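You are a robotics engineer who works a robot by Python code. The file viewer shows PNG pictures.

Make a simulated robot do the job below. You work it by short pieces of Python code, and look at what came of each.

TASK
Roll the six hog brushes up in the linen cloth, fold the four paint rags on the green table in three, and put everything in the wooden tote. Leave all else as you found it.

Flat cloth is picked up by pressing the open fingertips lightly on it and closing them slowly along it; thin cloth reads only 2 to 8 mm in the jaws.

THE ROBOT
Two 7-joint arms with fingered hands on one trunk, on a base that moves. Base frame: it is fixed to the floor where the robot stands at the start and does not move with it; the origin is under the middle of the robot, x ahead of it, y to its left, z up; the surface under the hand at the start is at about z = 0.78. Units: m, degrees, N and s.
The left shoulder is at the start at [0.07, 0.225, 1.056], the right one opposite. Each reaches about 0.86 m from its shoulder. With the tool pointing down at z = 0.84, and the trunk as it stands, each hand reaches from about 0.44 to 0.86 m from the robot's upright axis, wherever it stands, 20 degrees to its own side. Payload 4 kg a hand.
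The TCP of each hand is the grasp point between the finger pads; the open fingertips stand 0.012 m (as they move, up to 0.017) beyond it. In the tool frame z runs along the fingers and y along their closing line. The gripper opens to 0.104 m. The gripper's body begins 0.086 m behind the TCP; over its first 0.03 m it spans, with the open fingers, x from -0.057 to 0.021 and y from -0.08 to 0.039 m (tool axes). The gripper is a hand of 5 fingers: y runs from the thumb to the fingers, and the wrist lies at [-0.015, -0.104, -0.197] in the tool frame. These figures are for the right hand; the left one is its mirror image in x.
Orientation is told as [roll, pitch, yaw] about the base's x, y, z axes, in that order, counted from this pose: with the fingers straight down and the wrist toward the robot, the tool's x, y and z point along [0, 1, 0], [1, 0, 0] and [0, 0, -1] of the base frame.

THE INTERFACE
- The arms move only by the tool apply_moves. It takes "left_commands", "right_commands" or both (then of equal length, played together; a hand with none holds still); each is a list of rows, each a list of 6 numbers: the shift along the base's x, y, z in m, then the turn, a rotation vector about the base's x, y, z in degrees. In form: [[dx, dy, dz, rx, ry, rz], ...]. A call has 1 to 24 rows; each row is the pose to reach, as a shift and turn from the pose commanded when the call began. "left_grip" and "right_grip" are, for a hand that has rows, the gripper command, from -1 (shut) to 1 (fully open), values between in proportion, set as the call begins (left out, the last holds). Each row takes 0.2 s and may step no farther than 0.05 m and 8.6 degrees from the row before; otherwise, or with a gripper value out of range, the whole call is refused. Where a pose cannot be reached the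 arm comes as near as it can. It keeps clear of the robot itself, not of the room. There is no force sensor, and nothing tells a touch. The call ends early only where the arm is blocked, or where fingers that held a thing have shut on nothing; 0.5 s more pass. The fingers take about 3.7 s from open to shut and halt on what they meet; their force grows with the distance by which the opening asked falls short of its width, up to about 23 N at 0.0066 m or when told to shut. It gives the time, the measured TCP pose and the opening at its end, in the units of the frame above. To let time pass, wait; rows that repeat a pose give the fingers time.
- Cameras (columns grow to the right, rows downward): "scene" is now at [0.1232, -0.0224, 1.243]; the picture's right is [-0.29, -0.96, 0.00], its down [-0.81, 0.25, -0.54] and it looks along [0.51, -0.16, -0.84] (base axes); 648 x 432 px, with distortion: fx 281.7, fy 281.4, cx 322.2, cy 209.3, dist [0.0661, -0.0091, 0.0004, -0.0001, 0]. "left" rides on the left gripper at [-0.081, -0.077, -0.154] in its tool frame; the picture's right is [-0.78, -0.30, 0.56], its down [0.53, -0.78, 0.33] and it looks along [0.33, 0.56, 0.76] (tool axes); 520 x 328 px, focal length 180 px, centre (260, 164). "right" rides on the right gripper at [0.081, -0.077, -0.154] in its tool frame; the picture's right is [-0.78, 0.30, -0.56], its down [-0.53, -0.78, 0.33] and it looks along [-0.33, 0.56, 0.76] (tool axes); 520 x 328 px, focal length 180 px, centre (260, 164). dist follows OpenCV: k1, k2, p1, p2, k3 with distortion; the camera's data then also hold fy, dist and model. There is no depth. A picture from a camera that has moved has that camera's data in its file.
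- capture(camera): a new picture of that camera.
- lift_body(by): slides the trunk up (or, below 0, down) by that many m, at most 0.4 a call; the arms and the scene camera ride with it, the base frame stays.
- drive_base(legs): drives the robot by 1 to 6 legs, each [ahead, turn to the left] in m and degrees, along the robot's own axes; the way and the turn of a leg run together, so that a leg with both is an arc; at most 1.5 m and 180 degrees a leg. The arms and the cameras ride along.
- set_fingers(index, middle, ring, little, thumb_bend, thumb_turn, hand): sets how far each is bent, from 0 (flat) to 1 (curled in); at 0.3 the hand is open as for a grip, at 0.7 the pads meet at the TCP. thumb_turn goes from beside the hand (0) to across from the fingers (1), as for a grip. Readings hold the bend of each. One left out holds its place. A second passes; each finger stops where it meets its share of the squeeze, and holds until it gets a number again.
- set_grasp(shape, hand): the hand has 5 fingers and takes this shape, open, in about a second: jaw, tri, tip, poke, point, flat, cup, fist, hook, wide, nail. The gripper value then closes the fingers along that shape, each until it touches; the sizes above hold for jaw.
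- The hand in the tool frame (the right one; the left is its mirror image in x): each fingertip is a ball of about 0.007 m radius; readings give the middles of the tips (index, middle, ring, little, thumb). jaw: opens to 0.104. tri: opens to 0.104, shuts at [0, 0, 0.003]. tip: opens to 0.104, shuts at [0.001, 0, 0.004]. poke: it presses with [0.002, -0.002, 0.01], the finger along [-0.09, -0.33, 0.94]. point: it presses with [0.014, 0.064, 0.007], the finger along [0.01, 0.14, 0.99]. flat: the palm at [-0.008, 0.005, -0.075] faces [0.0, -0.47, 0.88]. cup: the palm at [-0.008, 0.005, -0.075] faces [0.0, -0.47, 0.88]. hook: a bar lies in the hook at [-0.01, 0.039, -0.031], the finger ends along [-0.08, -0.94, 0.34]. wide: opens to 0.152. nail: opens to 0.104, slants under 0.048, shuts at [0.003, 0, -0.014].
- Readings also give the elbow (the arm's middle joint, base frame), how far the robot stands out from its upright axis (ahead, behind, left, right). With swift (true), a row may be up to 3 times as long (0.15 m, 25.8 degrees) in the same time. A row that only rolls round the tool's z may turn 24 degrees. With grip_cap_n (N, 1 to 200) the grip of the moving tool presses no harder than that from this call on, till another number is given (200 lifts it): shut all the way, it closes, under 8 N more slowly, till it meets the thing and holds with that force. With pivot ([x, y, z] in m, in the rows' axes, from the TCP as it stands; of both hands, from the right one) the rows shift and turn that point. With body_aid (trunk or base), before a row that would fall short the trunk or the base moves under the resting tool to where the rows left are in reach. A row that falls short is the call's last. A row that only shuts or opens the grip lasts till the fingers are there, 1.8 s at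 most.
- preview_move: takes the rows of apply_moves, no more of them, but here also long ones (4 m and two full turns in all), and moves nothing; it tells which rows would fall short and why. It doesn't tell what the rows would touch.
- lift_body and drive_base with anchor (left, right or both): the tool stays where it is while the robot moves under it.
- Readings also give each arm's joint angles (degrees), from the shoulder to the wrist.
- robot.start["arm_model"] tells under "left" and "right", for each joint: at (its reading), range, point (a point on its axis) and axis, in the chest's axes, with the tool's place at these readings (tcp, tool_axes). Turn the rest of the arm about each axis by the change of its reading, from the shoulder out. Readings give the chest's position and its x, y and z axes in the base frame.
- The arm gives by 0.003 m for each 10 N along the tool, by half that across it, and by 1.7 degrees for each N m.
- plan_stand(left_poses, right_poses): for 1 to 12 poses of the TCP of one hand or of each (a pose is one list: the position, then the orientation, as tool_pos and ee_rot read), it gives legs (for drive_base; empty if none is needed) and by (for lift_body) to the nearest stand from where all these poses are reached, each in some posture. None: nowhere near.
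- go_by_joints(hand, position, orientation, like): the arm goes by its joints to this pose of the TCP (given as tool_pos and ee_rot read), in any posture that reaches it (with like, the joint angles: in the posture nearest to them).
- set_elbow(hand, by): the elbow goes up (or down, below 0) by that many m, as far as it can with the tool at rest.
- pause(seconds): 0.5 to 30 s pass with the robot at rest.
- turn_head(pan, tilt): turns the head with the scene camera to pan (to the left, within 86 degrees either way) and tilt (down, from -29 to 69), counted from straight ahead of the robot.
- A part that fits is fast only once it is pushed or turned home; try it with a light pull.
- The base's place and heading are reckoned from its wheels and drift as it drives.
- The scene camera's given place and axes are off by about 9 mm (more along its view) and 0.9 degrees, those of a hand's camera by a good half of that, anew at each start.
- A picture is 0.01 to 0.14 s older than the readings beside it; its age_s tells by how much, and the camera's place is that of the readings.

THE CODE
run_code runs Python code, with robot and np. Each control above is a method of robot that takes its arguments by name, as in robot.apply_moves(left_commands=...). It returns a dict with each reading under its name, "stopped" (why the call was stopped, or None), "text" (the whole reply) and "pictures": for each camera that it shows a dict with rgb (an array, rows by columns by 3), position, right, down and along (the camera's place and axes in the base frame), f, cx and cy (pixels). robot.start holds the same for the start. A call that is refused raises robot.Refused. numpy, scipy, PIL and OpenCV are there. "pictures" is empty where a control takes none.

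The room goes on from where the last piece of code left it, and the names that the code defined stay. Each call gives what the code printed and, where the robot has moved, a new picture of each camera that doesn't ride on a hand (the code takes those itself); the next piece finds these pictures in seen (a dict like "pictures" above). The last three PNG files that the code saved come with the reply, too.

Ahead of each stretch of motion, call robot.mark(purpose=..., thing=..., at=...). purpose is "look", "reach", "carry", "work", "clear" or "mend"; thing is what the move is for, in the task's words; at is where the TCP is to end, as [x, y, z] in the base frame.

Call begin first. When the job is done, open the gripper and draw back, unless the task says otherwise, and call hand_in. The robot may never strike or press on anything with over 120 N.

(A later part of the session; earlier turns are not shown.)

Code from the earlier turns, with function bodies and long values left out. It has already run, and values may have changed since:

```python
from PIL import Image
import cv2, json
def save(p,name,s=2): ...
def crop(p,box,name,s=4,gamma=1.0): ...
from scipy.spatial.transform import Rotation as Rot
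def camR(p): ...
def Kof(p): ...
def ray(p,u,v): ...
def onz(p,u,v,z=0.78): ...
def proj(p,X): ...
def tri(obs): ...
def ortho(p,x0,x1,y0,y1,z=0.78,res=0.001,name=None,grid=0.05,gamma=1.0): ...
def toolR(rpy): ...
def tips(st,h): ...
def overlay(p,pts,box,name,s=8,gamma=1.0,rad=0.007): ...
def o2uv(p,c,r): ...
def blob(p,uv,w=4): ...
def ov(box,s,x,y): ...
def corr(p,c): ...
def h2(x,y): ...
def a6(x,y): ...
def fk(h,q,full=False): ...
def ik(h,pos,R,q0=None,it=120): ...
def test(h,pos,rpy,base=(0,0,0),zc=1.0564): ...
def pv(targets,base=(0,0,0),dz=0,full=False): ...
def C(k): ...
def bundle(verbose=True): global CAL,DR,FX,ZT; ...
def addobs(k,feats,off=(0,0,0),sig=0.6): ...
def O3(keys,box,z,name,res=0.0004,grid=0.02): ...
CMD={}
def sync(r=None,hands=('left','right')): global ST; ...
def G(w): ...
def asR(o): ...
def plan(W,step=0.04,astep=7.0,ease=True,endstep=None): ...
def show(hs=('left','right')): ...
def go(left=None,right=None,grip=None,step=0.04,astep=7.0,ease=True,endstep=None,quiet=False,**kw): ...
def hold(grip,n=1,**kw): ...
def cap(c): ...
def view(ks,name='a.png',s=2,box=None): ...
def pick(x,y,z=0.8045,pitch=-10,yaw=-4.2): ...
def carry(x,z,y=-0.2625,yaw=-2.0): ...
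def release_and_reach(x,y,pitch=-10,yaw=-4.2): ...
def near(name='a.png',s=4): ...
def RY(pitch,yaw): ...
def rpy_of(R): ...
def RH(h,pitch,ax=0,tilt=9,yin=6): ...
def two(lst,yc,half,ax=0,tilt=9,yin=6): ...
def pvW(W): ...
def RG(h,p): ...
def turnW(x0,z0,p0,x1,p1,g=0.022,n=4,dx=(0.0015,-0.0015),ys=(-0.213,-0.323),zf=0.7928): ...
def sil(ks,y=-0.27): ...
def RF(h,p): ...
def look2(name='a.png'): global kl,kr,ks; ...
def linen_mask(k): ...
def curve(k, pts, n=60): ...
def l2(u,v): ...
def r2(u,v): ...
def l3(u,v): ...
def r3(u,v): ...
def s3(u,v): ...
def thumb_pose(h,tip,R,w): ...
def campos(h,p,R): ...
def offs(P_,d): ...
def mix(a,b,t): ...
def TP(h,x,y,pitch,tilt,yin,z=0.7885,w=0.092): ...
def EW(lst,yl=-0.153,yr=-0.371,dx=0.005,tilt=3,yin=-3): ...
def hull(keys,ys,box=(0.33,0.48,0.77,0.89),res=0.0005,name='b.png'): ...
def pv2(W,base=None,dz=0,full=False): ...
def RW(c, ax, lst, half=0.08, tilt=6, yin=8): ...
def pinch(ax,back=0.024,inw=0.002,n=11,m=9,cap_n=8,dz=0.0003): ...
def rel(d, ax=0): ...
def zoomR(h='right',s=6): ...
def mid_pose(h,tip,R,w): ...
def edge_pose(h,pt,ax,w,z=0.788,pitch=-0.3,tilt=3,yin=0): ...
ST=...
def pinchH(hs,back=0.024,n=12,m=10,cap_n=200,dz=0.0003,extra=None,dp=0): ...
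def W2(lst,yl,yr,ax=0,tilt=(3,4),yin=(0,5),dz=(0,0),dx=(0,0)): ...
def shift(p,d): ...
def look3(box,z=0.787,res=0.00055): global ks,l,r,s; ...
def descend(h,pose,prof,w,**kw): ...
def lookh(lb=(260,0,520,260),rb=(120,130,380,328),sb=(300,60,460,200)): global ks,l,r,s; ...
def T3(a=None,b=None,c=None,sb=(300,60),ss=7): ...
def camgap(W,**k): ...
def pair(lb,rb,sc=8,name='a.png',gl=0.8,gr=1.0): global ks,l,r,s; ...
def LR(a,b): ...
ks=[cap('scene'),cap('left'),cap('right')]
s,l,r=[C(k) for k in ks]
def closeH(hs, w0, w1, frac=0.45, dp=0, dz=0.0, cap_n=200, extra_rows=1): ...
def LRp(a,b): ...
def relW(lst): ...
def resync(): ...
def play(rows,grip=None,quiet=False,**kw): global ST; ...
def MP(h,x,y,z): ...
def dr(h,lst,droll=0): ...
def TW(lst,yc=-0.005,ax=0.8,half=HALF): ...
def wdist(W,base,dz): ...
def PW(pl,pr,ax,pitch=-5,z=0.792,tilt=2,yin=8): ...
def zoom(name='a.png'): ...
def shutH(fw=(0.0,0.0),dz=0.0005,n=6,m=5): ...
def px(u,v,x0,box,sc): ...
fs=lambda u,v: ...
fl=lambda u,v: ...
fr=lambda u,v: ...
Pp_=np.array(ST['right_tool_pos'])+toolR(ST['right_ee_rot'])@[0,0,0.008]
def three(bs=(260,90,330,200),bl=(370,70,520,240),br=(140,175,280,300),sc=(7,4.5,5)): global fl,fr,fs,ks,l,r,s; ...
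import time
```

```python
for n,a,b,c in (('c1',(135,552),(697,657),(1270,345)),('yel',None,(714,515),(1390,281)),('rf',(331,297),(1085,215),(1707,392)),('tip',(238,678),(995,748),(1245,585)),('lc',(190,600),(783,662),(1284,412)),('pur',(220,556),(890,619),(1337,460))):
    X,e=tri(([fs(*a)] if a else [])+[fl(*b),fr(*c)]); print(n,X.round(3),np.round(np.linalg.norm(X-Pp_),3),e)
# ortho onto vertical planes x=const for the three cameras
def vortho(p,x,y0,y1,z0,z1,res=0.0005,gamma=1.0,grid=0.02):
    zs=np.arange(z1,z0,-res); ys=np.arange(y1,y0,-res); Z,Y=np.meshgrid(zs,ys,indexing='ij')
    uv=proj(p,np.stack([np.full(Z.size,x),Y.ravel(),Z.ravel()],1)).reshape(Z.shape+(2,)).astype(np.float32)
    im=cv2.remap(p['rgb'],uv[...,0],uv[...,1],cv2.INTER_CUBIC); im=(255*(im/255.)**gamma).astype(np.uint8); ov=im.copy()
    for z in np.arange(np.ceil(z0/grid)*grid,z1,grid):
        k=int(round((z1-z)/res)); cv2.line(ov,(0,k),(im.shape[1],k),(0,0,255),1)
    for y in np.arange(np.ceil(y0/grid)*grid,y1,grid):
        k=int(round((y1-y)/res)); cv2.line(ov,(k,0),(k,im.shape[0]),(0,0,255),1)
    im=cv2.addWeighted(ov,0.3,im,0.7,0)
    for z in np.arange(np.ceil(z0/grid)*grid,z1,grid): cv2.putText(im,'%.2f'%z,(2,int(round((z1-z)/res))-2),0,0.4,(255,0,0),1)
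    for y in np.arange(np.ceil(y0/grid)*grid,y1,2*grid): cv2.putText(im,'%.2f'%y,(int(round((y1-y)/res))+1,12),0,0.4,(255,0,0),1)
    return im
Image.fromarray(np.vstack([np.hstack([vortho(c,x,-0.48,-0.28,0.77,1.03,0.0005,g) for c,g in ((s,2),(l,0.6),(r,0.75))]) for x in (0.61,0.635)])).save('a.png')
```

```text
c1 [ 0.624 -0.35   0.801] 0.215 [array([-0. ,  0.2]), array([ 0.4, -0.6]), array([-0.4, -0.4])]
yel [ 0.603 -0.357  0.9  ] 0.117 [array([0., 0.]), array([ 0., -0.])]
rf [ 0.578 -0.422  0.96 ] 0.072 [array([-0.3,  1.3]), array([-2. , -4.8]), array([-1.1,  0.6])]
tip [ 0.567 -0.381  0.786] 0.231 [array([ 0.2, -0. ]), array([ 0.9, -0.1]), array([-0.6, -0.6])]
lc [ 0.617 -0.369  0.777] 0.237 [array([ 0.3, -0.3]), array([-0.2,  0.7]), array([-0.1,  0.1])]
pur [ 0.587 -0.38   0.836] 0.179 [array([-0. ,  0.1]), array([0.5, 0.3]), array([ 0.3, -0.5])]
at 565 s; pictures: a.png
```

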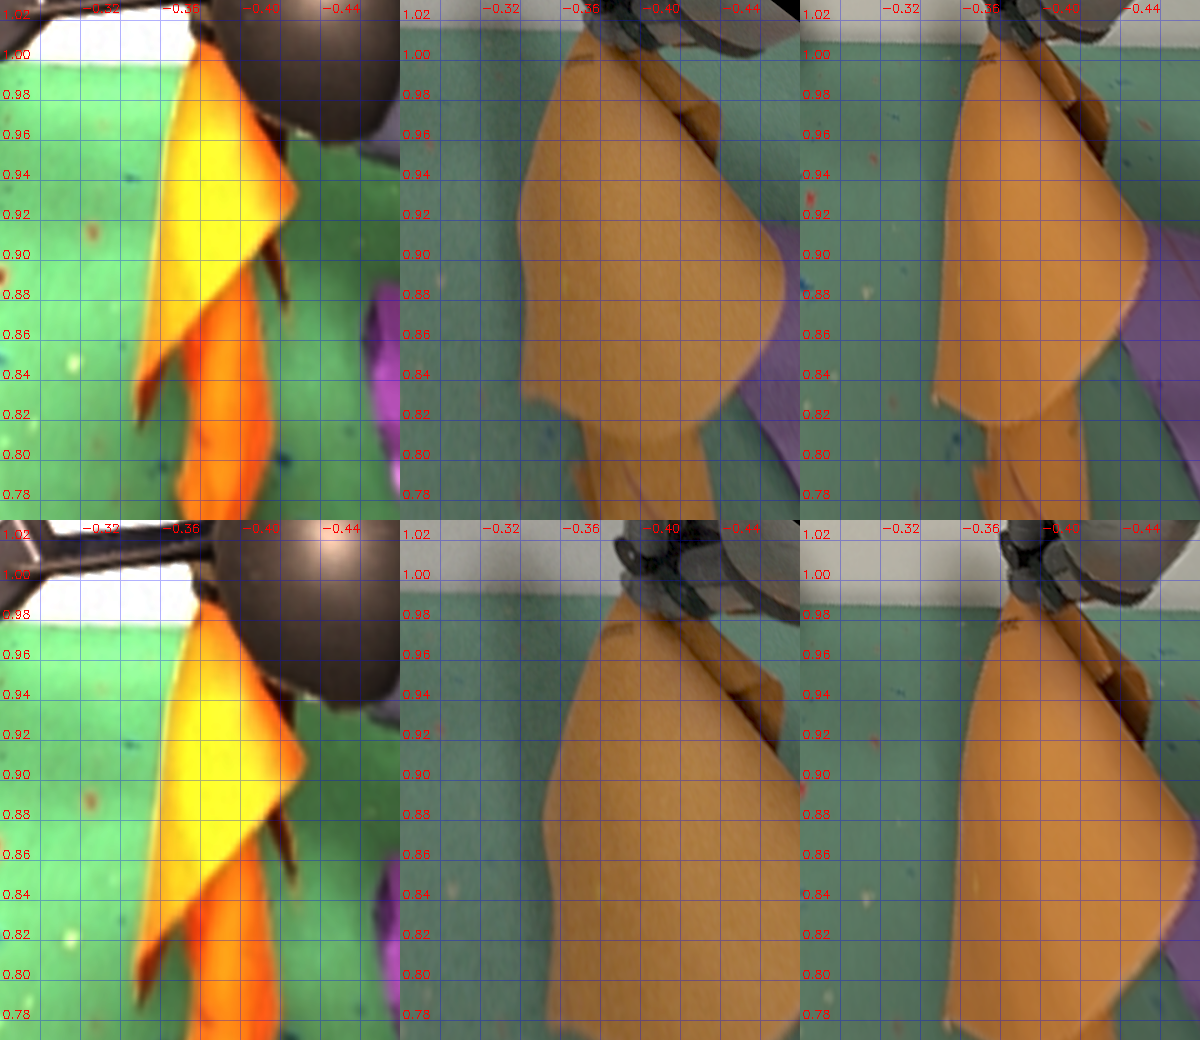

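```python
def onx(p,u,v,x):
    w=ray(p,u,v); o=np.array(p['position']); return o+w*(x-o[0])/w[0]
print('bracket',onx(l,95/1.7,170/1.7,0.88).round(3),onx(r,(1700-884)/1.7,220/1.7,0.88).round(3))
p,R=CMD['right']; Rz=lambda a:Rot.from_euler('z',a,degrees=True).as_matrix()
pl,Rl=CMD['left']
W={'right':[(p+[0,0,0.04],Rz(12)@R),(p+[0,0,0.07],Rz(42)@R)],
   'left':[mix((pl,Rl),(np.array([0.60,-0.245,0.97]),RH('left',-10,0,45,0)),0.45),(np.array([0.60,-0.245,0.97]),RH('left',-10,0,45,0))]}
print(pv2(W),camgap(W).min(1))
robot.mark(purpose='mend',thing='orange paint rag',at=list(W['left'][-1][0]))
go(**W,grip={'left':G(0.06)},step=0.02,astep=5)
```

```text
bracket [ 0.88  -0.028  1.286] [ 0.88  -0.753  1.297]
every row is in reach [0.051 0.167]
t568.1 left [0.6001, -0.2451, 0.97] [-44.7, -10.1, -0.1] w 0.0613 err mm [0.1, -0.1, 0.0] elb [0.292, 0.149, 1.141]
t568.1 right [0.6081, -0.3876, 1.0905] [-1.4, -23.1, 45.7] w 0.0 err mm [0.3, -0.1, 0.5] elb [0.28, -0.741, 1.1899]
at 568 s; pictures: scene
```

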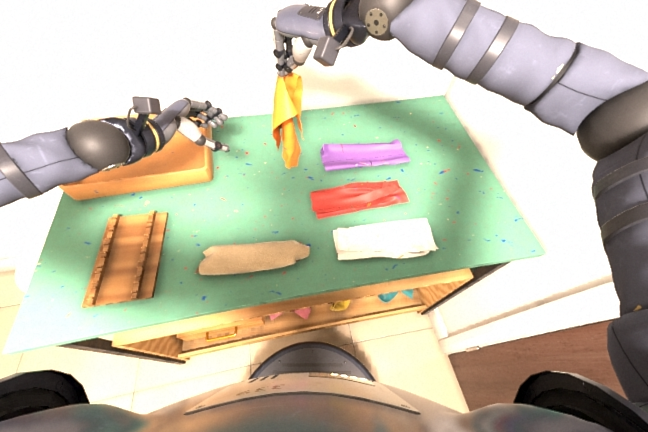

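```python
ks=[cap('scene'),cap('left'),cap('right')]; s,l,r=[C(k) for k in ks]
view(ks[1:],'b.png',1.7); Image.fromarray(overlay(s,[],(200,20,360,200),None,5,2.0)).save('a.png')
```

```text
at 569 s; pictures: b.png, a.png
```

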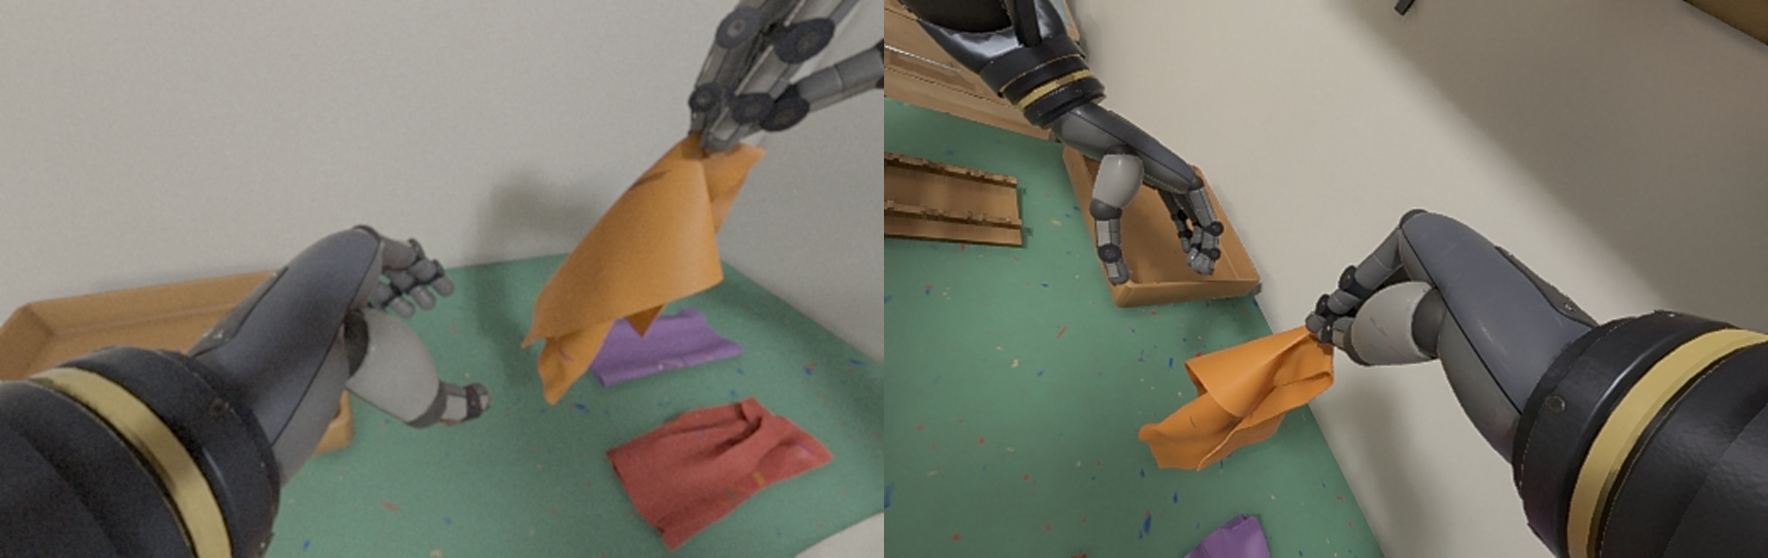

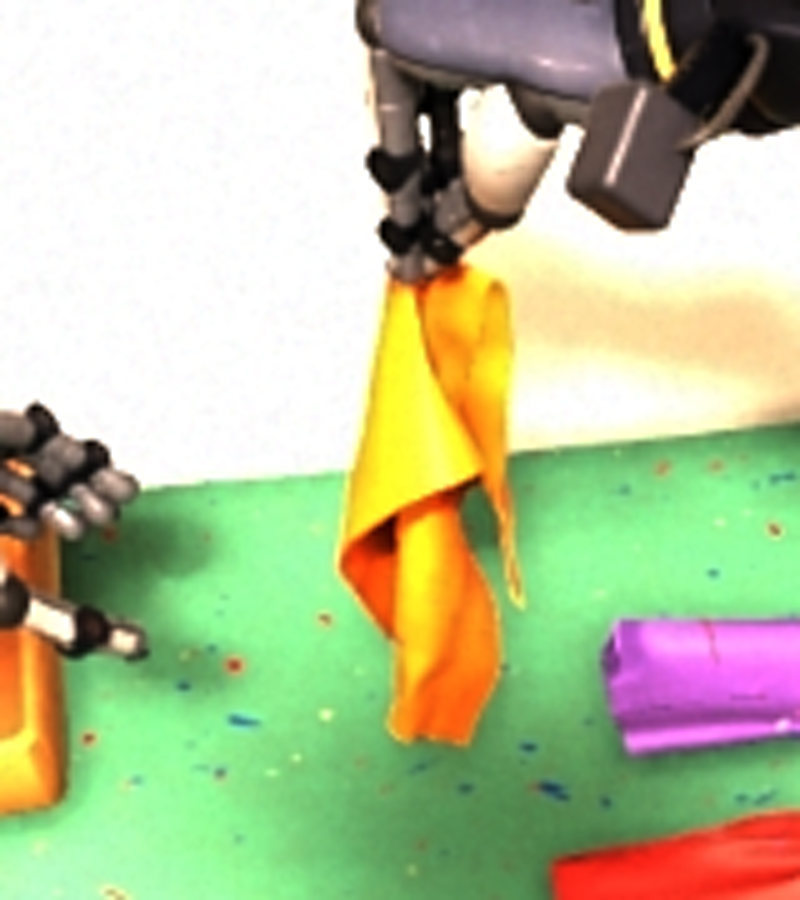

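```python
ST=robot.pause(seconds=4)
three((250,60,330,190),(280,60,470,250),(130,175,280,290),(6,3.8,4.3))
```

```text
at 575 s; pictures: scene, a.png
```

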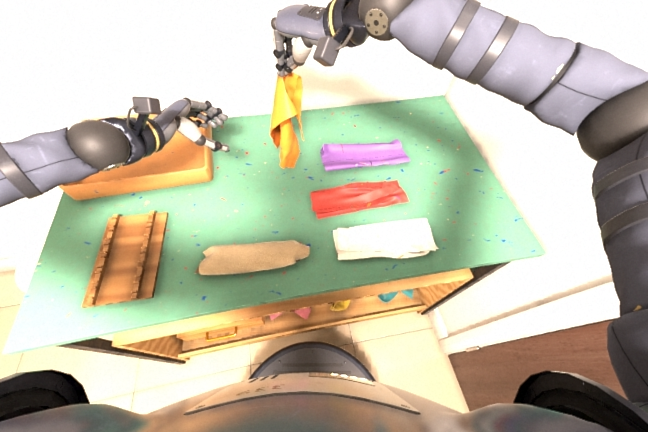

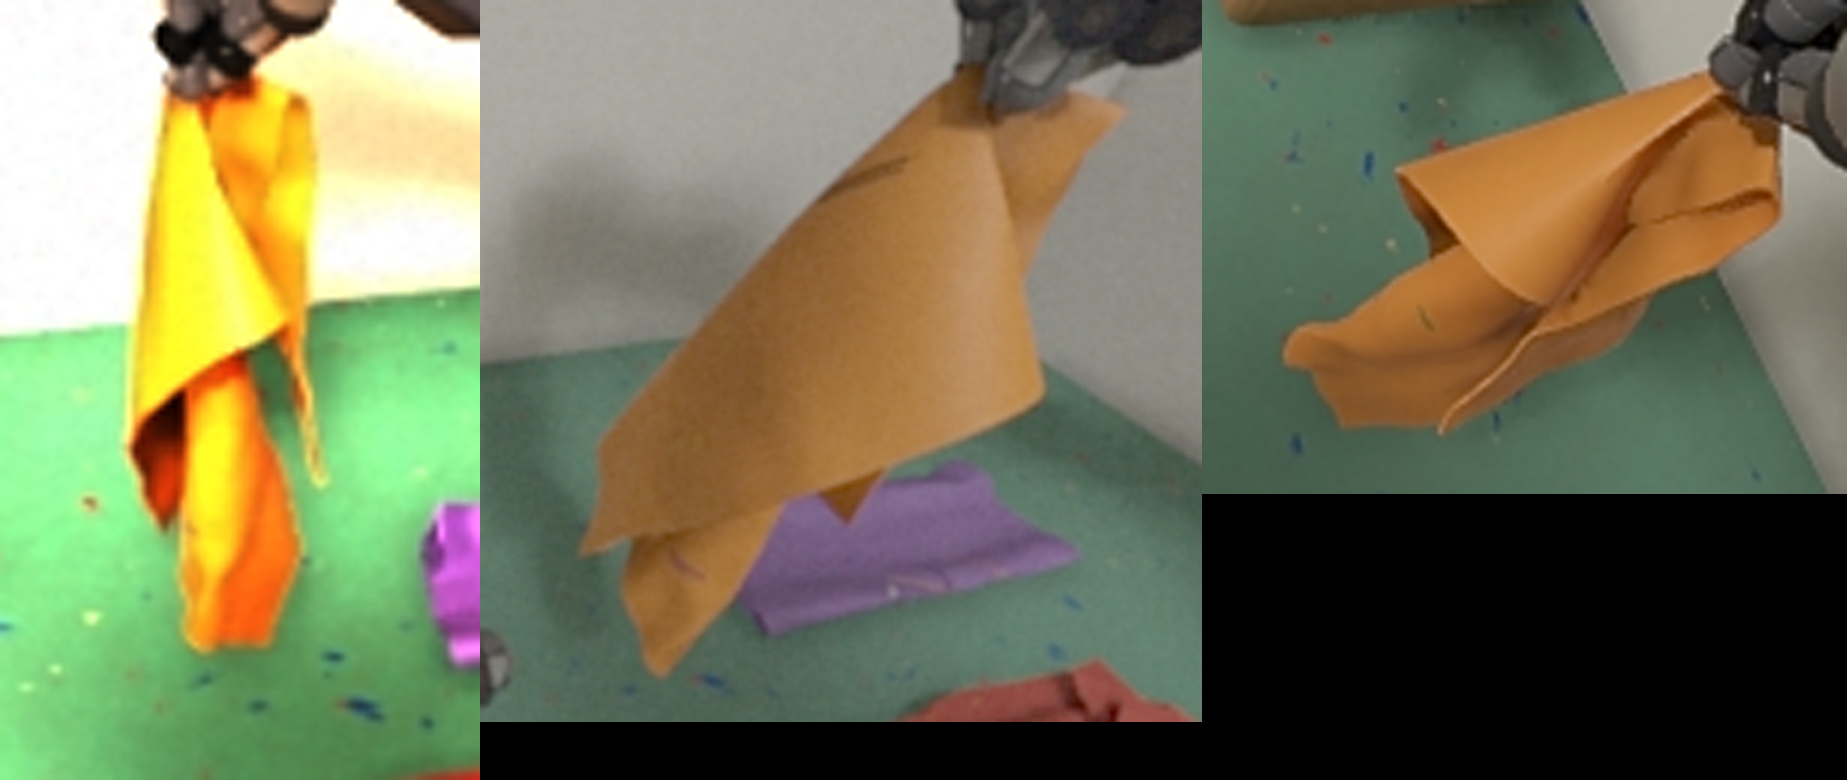

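```python
Pp_=np.array(ST['right_tool_pos'])+toolR(ST['right_ee_rot'])@[0,0,0.008]
def T3(n,a,b,c):
    X,e=tri(([fs(*a)] if a else [])+([fl(*b)] if b else [])+([fr(*c)] if c else [])); print(n,X.round(3),np.round(np.linalg.norm(X-Pp_),3),e); return X
T3('NL',(163,530),(581,553),None); T3('NL3',(163,530),(581,553),(1430,258))
T3('turn',(130,450),None,(1398,168)); T3('rf',(287,322),(1043,395),(1545,305)); T3('FR',(322,487),(849,523),(1443,433)); T3('tip',(203,650),(662,676),(1287,358)); T3('FL',(272,645),None,(1342,427))
# near edge seen in left camera, matched to the scene edge by closest rays
def curve(p,pts,f): 
    Q_=np.array([f(*q)[1:] for q in pts]); t=np.linspace(0,len(Q_)-1,60); return np.c_[np.interp(t,range(len(Q_)),Q_[:,0]),np.interp(t,range(len(Q_)),Q_[:,1])]
cs=curve(s,[(287,322),(240,350),(190,378),(150,412),(132,445),(145,490),(163,530)],fs)
for q in [(980,428),(900,460),(820,490),(750,515),(690,528),(640,535)]:
    best=min((sum(np.linalg.norm(e) for e in tri([(s,*c_),fl(*q)])[1]),i) for i,c_ in enumerate(cs)); X=tri([(s,*cs[best[1]]),fl(*q)])[0]; print(q,X.round(3),np.linalg.norm(X-Pp_).round(3),round(best[0],1))
print([c['position'].round(3) for c in (s,l,r)])
```

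```text
NL [ 0.642 -0.353  0.86 ] 0.227 [array([-0.1,  0.3]), array([ 0.1, -0.4])]
NL3 [ 0.638 -0.35   0.866] 0.222 [array([-1.2,  0.1]), array([0.6, 0.1]), array([0.6, 1.1])]
turn [ 0.579 -0.344  0.97 ] 0.125 [array([-0.8, -0.7]), array([-0.7,  1.6])]
rf [ 0.57  -0.405  1.021] 0.076 [array([0.6, 0.8]), array([-1.6, -4.8]), array([-3.6,  0.8])]
FR [ 0.586 -0.416  0.932] 0.156 [array([ 0.3, -0.2]), array([0.1, 0.7]), array([ 0.3, -0.6])]
tip [ 0.581 -0.361  0.851] 0.235 [array([-0. ,  0.1]), array([0.1, 0.1]), array([ 0.2, -0.1])]
FL [ 0.601 -0.391  0.825] 0.258 [array([-0.3, -0.1]), array([-0.1,  0.6])]
(980, 428) [ 0.562 -0.377  1.016] 0.083 0.3
(900, 460) [ 0.566 -0.363  1.003] 0.094 0.1
(820, 490) [ 0.572 -0.352  0.987] 0.109 0.1
(750, 515) [ 0.582 -0.346  0.966] 0.127 0.3
(690, 528) [ 0.597 -0.348  0.938] 0.151 0.3
(640, 535) [ 0.615 -0.349  0.911] 0.176 0.0
[array([ 0.107, -0.347,  1.408]), array([ 0.494, -0.186,  1.124]), array([ 0.45 , -0.427,  1.203])]
at 575 s; pictures: none, as the robot has not moved
```

```python
ims=[]
for z in (0.875,0.895):
    ims.append(np.hstack([ortho(c,0.54,0.72,-0.44,-0.30,z=z,res=0.00035,grid=0.02,gamma=g) for c,g in ((s,2),(l,0.6),(r,0.75))]))
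Image.fromarray(np.vstack(ims)).save('a.png')
```

```text
at 575 s; pictures: a.png
```

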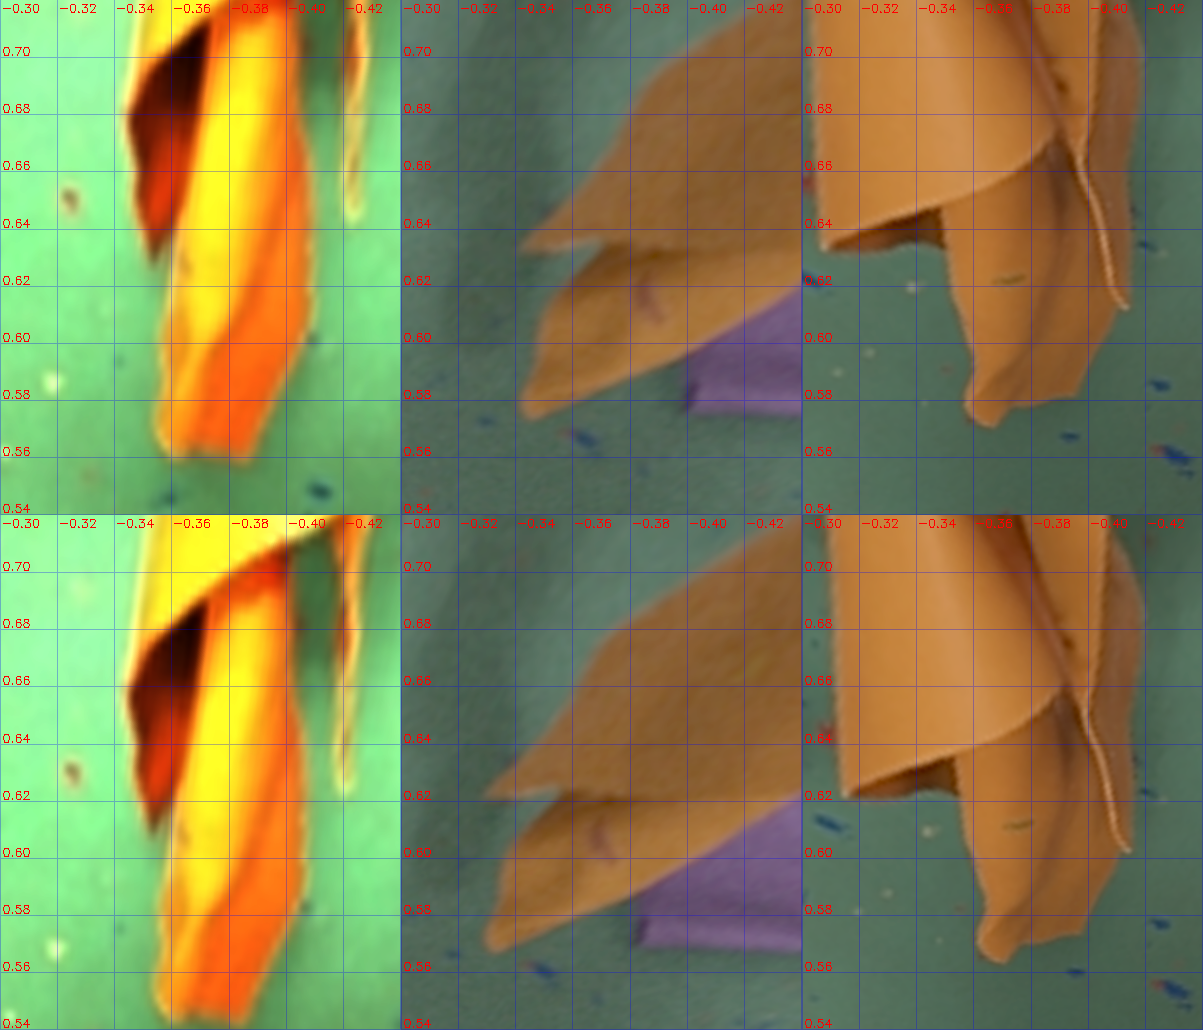

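```python
Rg=RH('left',-10,0,60,0); pg=np.array([0.638,-0.356,0.884])
W={'left':[(pg+[-0.004,0.05,0.012],Rg),(pg,Rg)]}
print(pv2(W))
robot.mark(purpose='mend',thing='orange paint rag',at=list(pg))
go(**W,grip={'left':G(0.042)},step=0.025,endstep=0.006)
three((230,90,330,190),(200,100,400,260),(130,175,280,290),(6,3.2,4))
```

```text
every row is in reach
t577.5 left [0.6382, -0.3566, 0.8837] [-59.8, -10.1, 0.0] w 0.0413 err mm [0.2, -0.6, -0.3] elb [0.318, 0.047, 1.019]
at 578 s; pictures: scene, a.png
```

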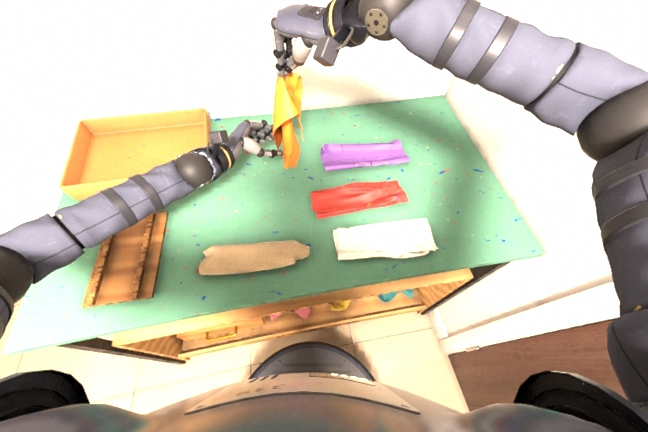

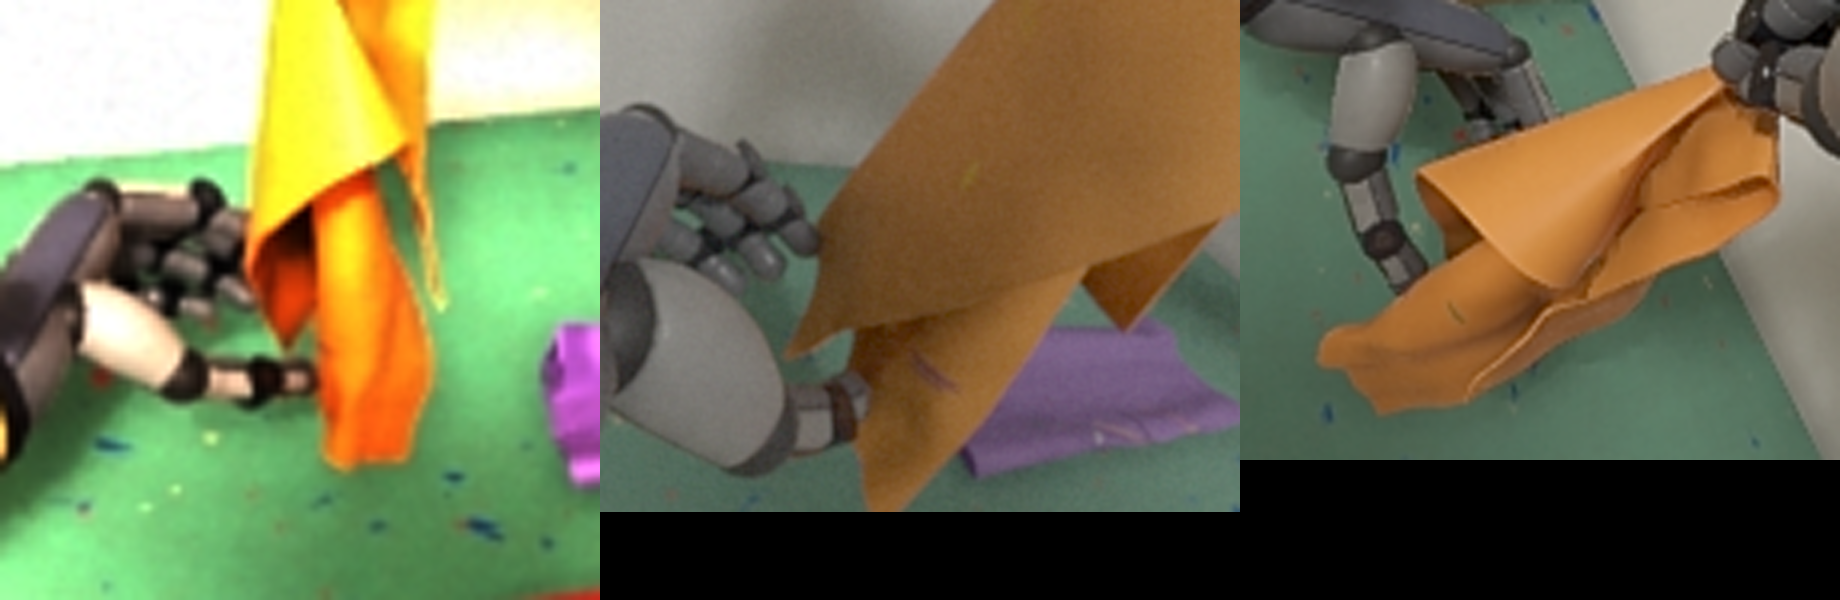

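```python
n=9; t=np.clip((np.arange(1,n+1)-2)/4,0,1)[:,None]
play({'left':np.c_[t*[0,-0.005,0.001],np.zeros((n,3))]},{'left':-1},grip_cap_n=200)
print(ST['left_fingertips'])
three((230,90,330,190),(200,100,400,260),(130,175,280,290),(6,3.2,4))
```

```text
t582.7 left [0.6384, -0.3614, 0.8845] [-59.8, -10.1, 0.1] w 0.0 err mm [0.4, -0.4, -0.5] elb [0.319, 0.044, 1.018]
[[-0.0064, 0.0039, 0.0045], [0.0082, -0.0035, 0.002], [0.0282, -0.0016, 0.001], [0.0439, 0.0022, -0.0117], [-0.0012, -0.003, 0.0029]]
at 583 s; pictures: scene, a.png
```

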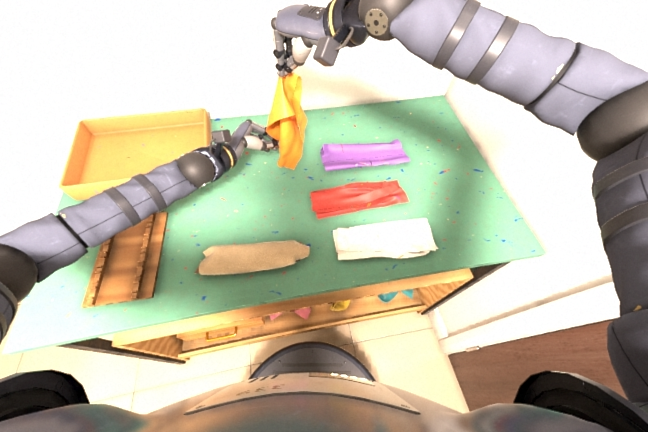

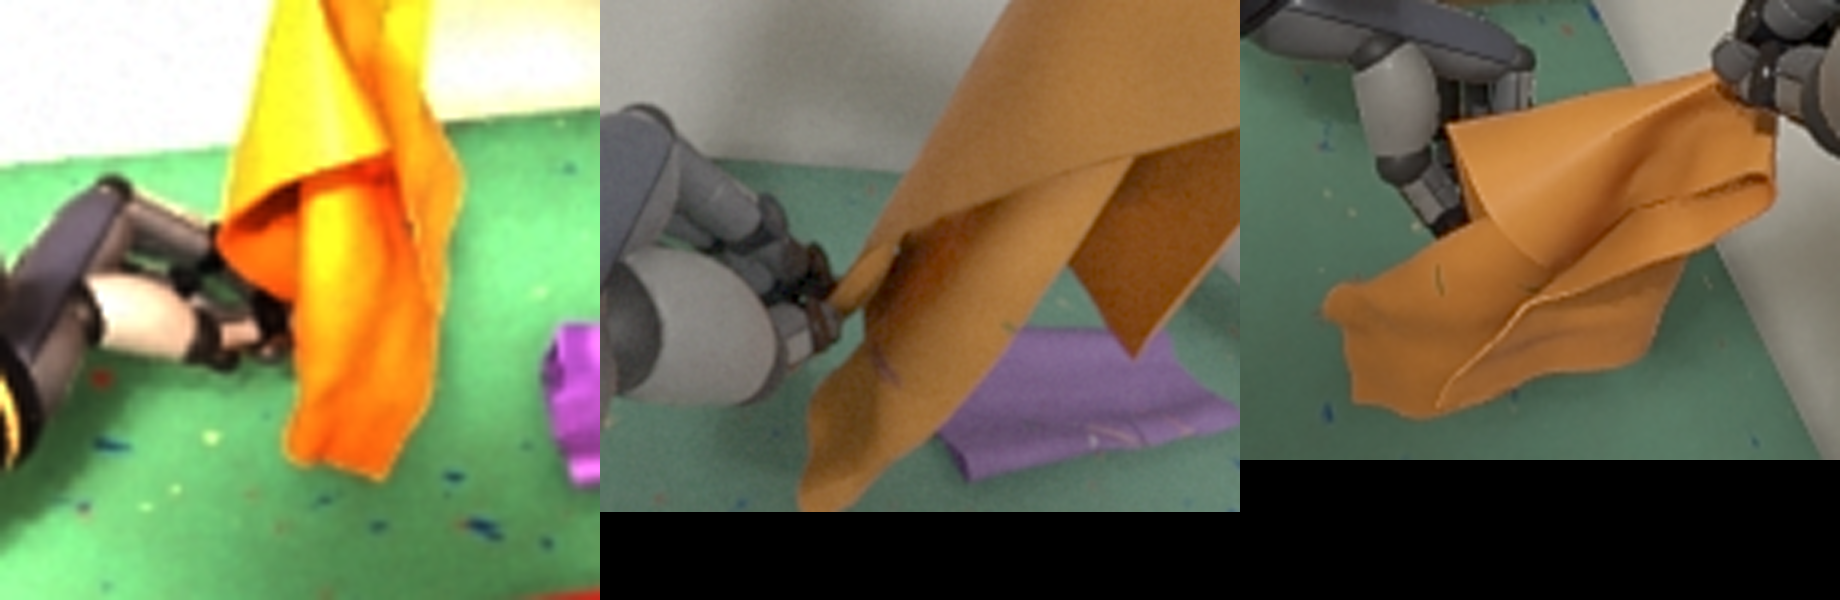

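```python
pr,Rr_=CMD['right']; Rre=RH('right',-23,0,2,8); pre=np.array([0.755,-0.397,0.985])
W={'left':[],'right':[]}
for t,ph,rad,tl in ((0.2,32,0.198,50),(0.5,62,0.192,33),(0.8,90,0.194,15),(1,108,0.197,5)):
    q=mix((pr,Rr_),(pre,Rre),t); W['right'].append(q)
    W['left'].append((q[0]+[0.03*(1-t),rad*np.sin(np.radians(ph)),-rad*np.cos(np.radians(ph))],RH('left',-10-13*t,0,tl,0)))
print(pv2(W),camgap(W,step=0.025).min(1),camgap(W,step=0.025).max(1),W['left'][-1][0])
robot.mark(purpose='mend',thing='orange paint rag',at=list(W['left'][-1][0]))
go(**W,step=0.025)
three((190,40,350,190),(200,100,460,290),(60,100,320,290),(4,2.3,2.3))
```

```text
every row is in reach [0.089 0.191] [0.253 0.207] [ 0.755      -0.20964187  1.04587635]
t585.9 left [0.7553, -0.2089, 1.0456] [-5.0, -22.9, 0.1] w 0.0 err mm [0.3, 0.7, -0.3] elb [0.385, 0.06, 1.215]
t585.9 right [0.7553, -0.3968, 0.9849] [-1.4, -22.8, 8.8] w 0.0 err mm [0.3, 0.2, -0.1] elb [0.327, -0.606, 1.14]
at 586 s; pictures: scene, a.png
```

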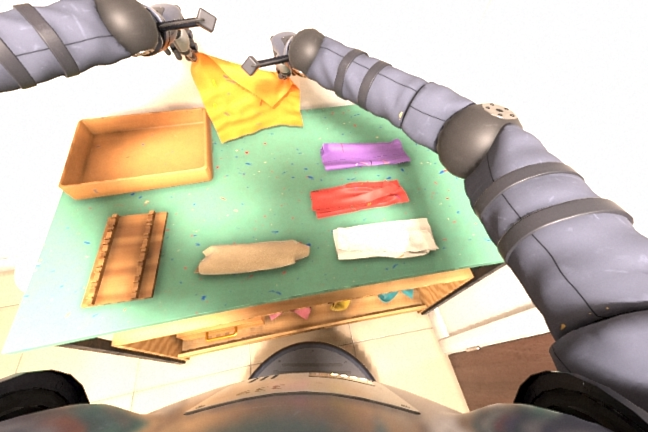

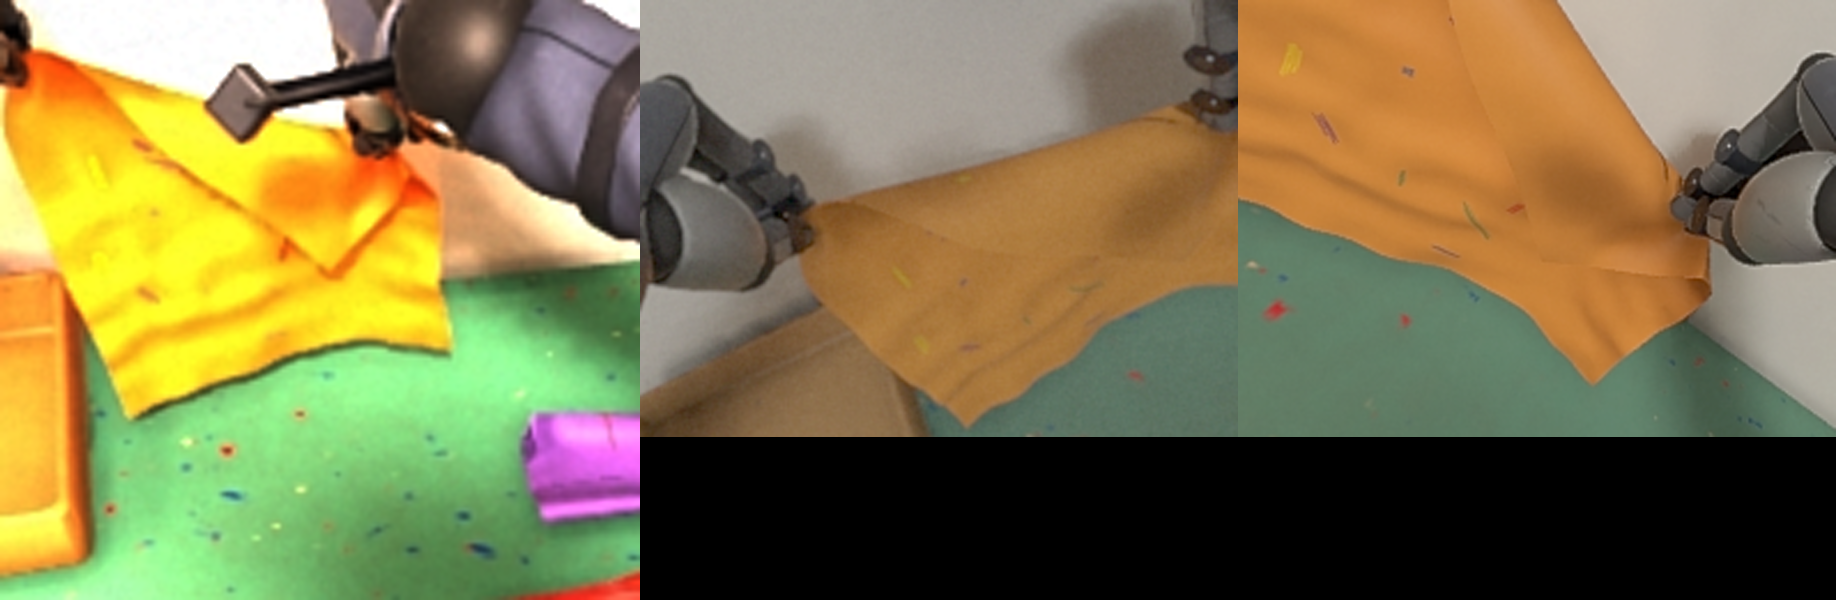

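```python
three((190,40,350,190),(200,100,460,290),(60,100,320,290),(4,2.3,2.3))
Pp_=np.array(ST['right_tool_pos'])+toolR(ST['right_ee_rot'])@[0,0,0.008]
T3('FL',(133,417),(968,428),None); T3('FR',(452,352),None,(1593,385))
```

```text
FL [ 0.74  -0.204  0.802] 0.261 [array([-0.2,  0. ]), array([ 0.4, -0.1])]
FR [ 0.749 -0.44   0.821] 0.163 [array([ 0.6, -0.6]), array([-1.6,  0.1])]
at 589 s; pictures: a.png
```

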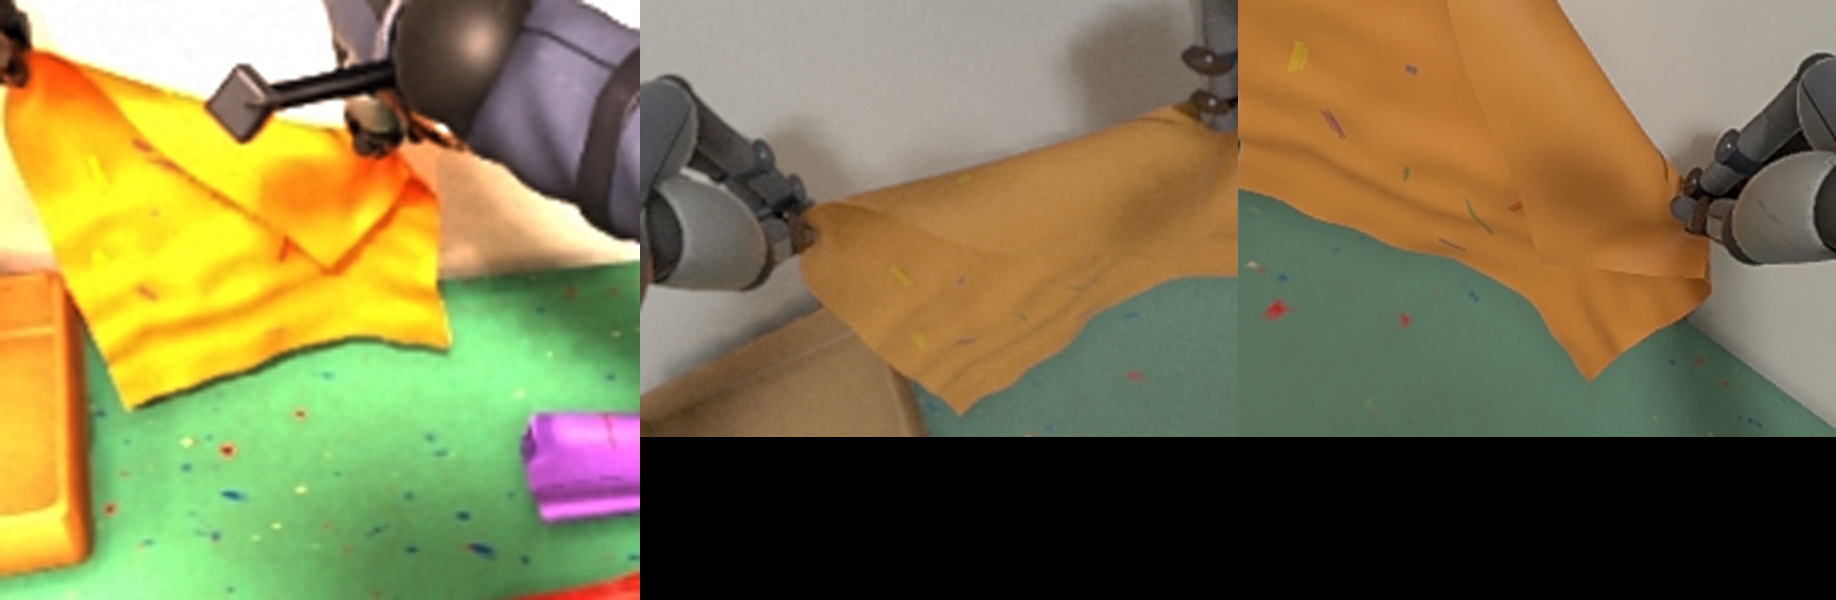

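```python
W={'left':[([0.735,-0.211,1.015],RH('left',-22,0,5,0)),([0.66,-0.211,0.955],RH('left',-18,0,5,0)),([0.56,-0.211,0.872],RH('left',-10,0,4,0)),([0.488,-0.211,0.798],RH('left',-5,0,3,0))],
   'right':[([0.735,-0.396,0.945],RH('right',-22,0,2,8)),([0.66,-0.396,0.885],RH('right',-18,0,2,8)),([0.572,-0.396,0.817],RH('right',-8,0,2,8)),([0.556,-0.396,0.805],RH('right',-3,0,2,8))]}
g=camgap(W,step=0.025); print(pv2(W),g.min(1),g.max(1))
robot.mark(purpose='mend',thing='orange paint rag',at=list(W['left'][-1][0]))
go(**W,step=0.025,endstep=0.008)
look3((0.44,0.76,-0.47,-0.15),0.784,0.00055)
```

```text
every row is in reach [0.065 0.191] [0.096 0.198]
t592.4 left [0.4879, -0.2112, 0.7982] [-3.1, -5.0, -0.1] w 0.0 err mm [-0.1, -0.2, 0.2] elb [0.342, 0.094, 1.117]
t592.4 right [0.5565, -0.3959, 0.805] [1.8, -3.4, 8.1] w 0.0 err mm [0.5, 0.1, 0.0] elb [0.267, -0.682, 1.051]
at 592 s; pictures: scene, a.png, b.png
```

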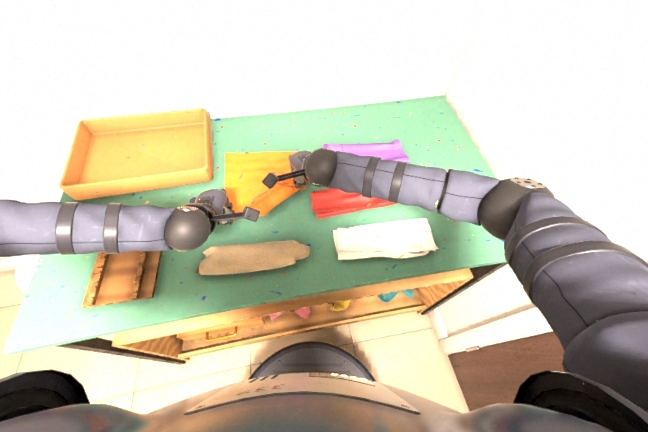

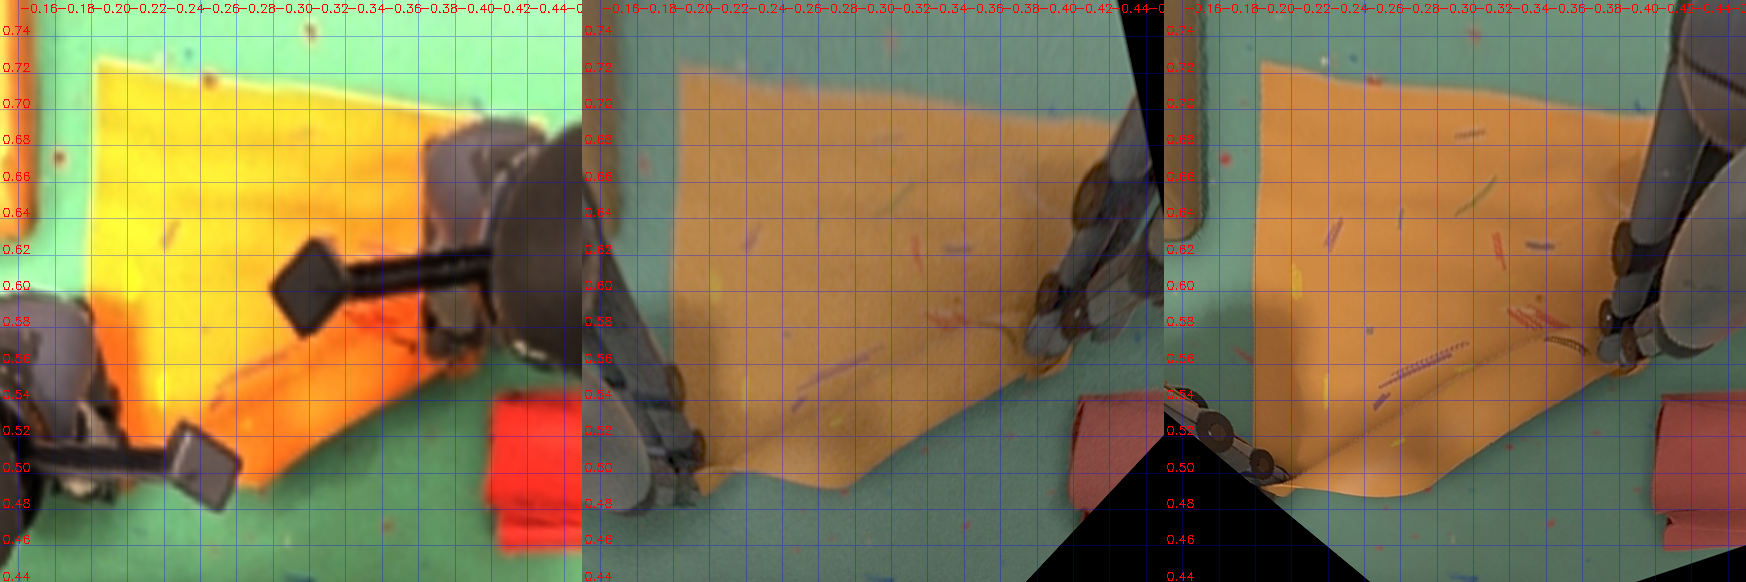

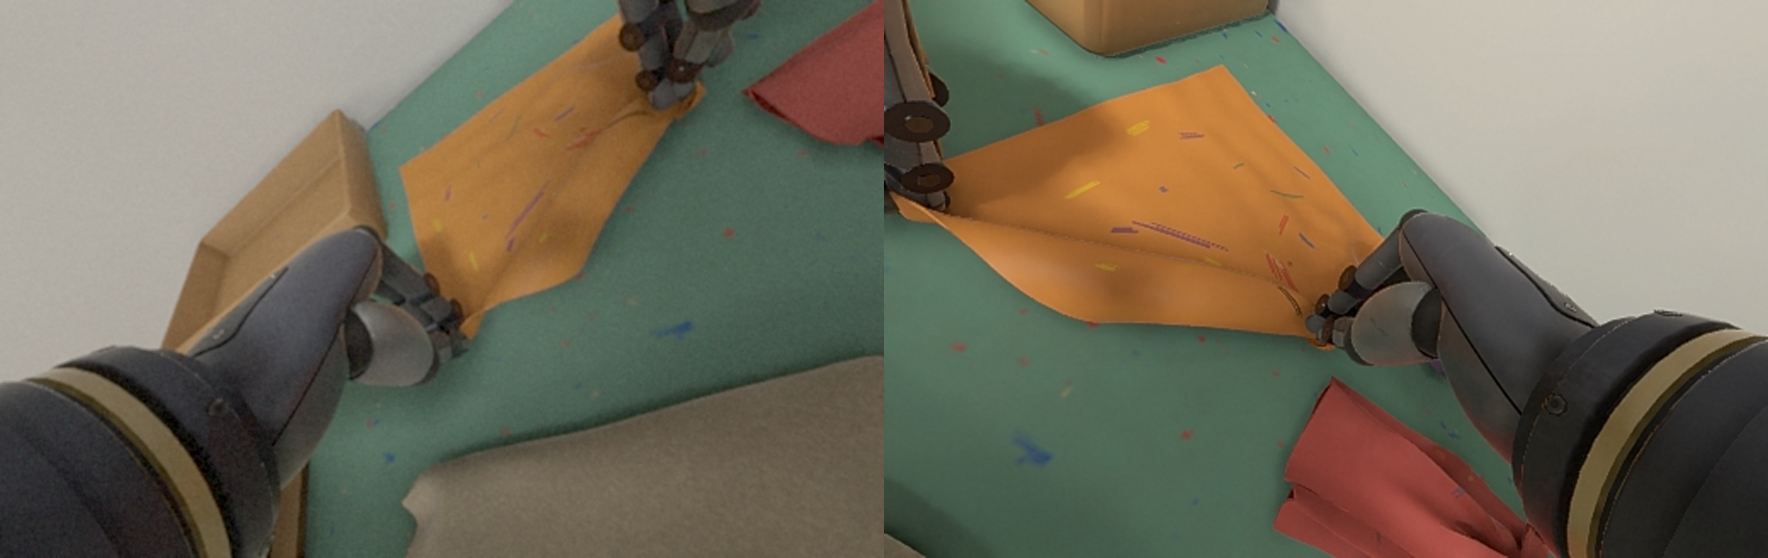

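```python
Rg=RH('left',0.5,-4,3,9); pg=np.array([0.54,-0.229,0.7912]); p,R=CMD['left']
robot.mark(purpose='mend',thing='orange paint rag',at=list(pg))
W={'left':[(p+[-0.006,0.002,0.006],R),(p+[-0.008,0.004,0.022],R),([0.505,-0.218,0.84],mix((p,R),(pg,Rg),0.6)[1]),(pg+[0,0,0.035],Rg)]}
rows=plan(W,step=0.014); print(len(rows['left']))
play(rows,{'left':G(0.055)})
look3((0.44,0.76,-0.47,-0.15),0.784,0.00055)
```

```text
9
t594.7 left [0.5399, -0.2294, 0.8258] [-2.9, 0.1, -12.9] w 0.0546 err mm [-0.1, -0.4, -0.4] elb [0.358, 0.088, 1.15]
at 595 s; pictures: scene, a.png, b.png
```

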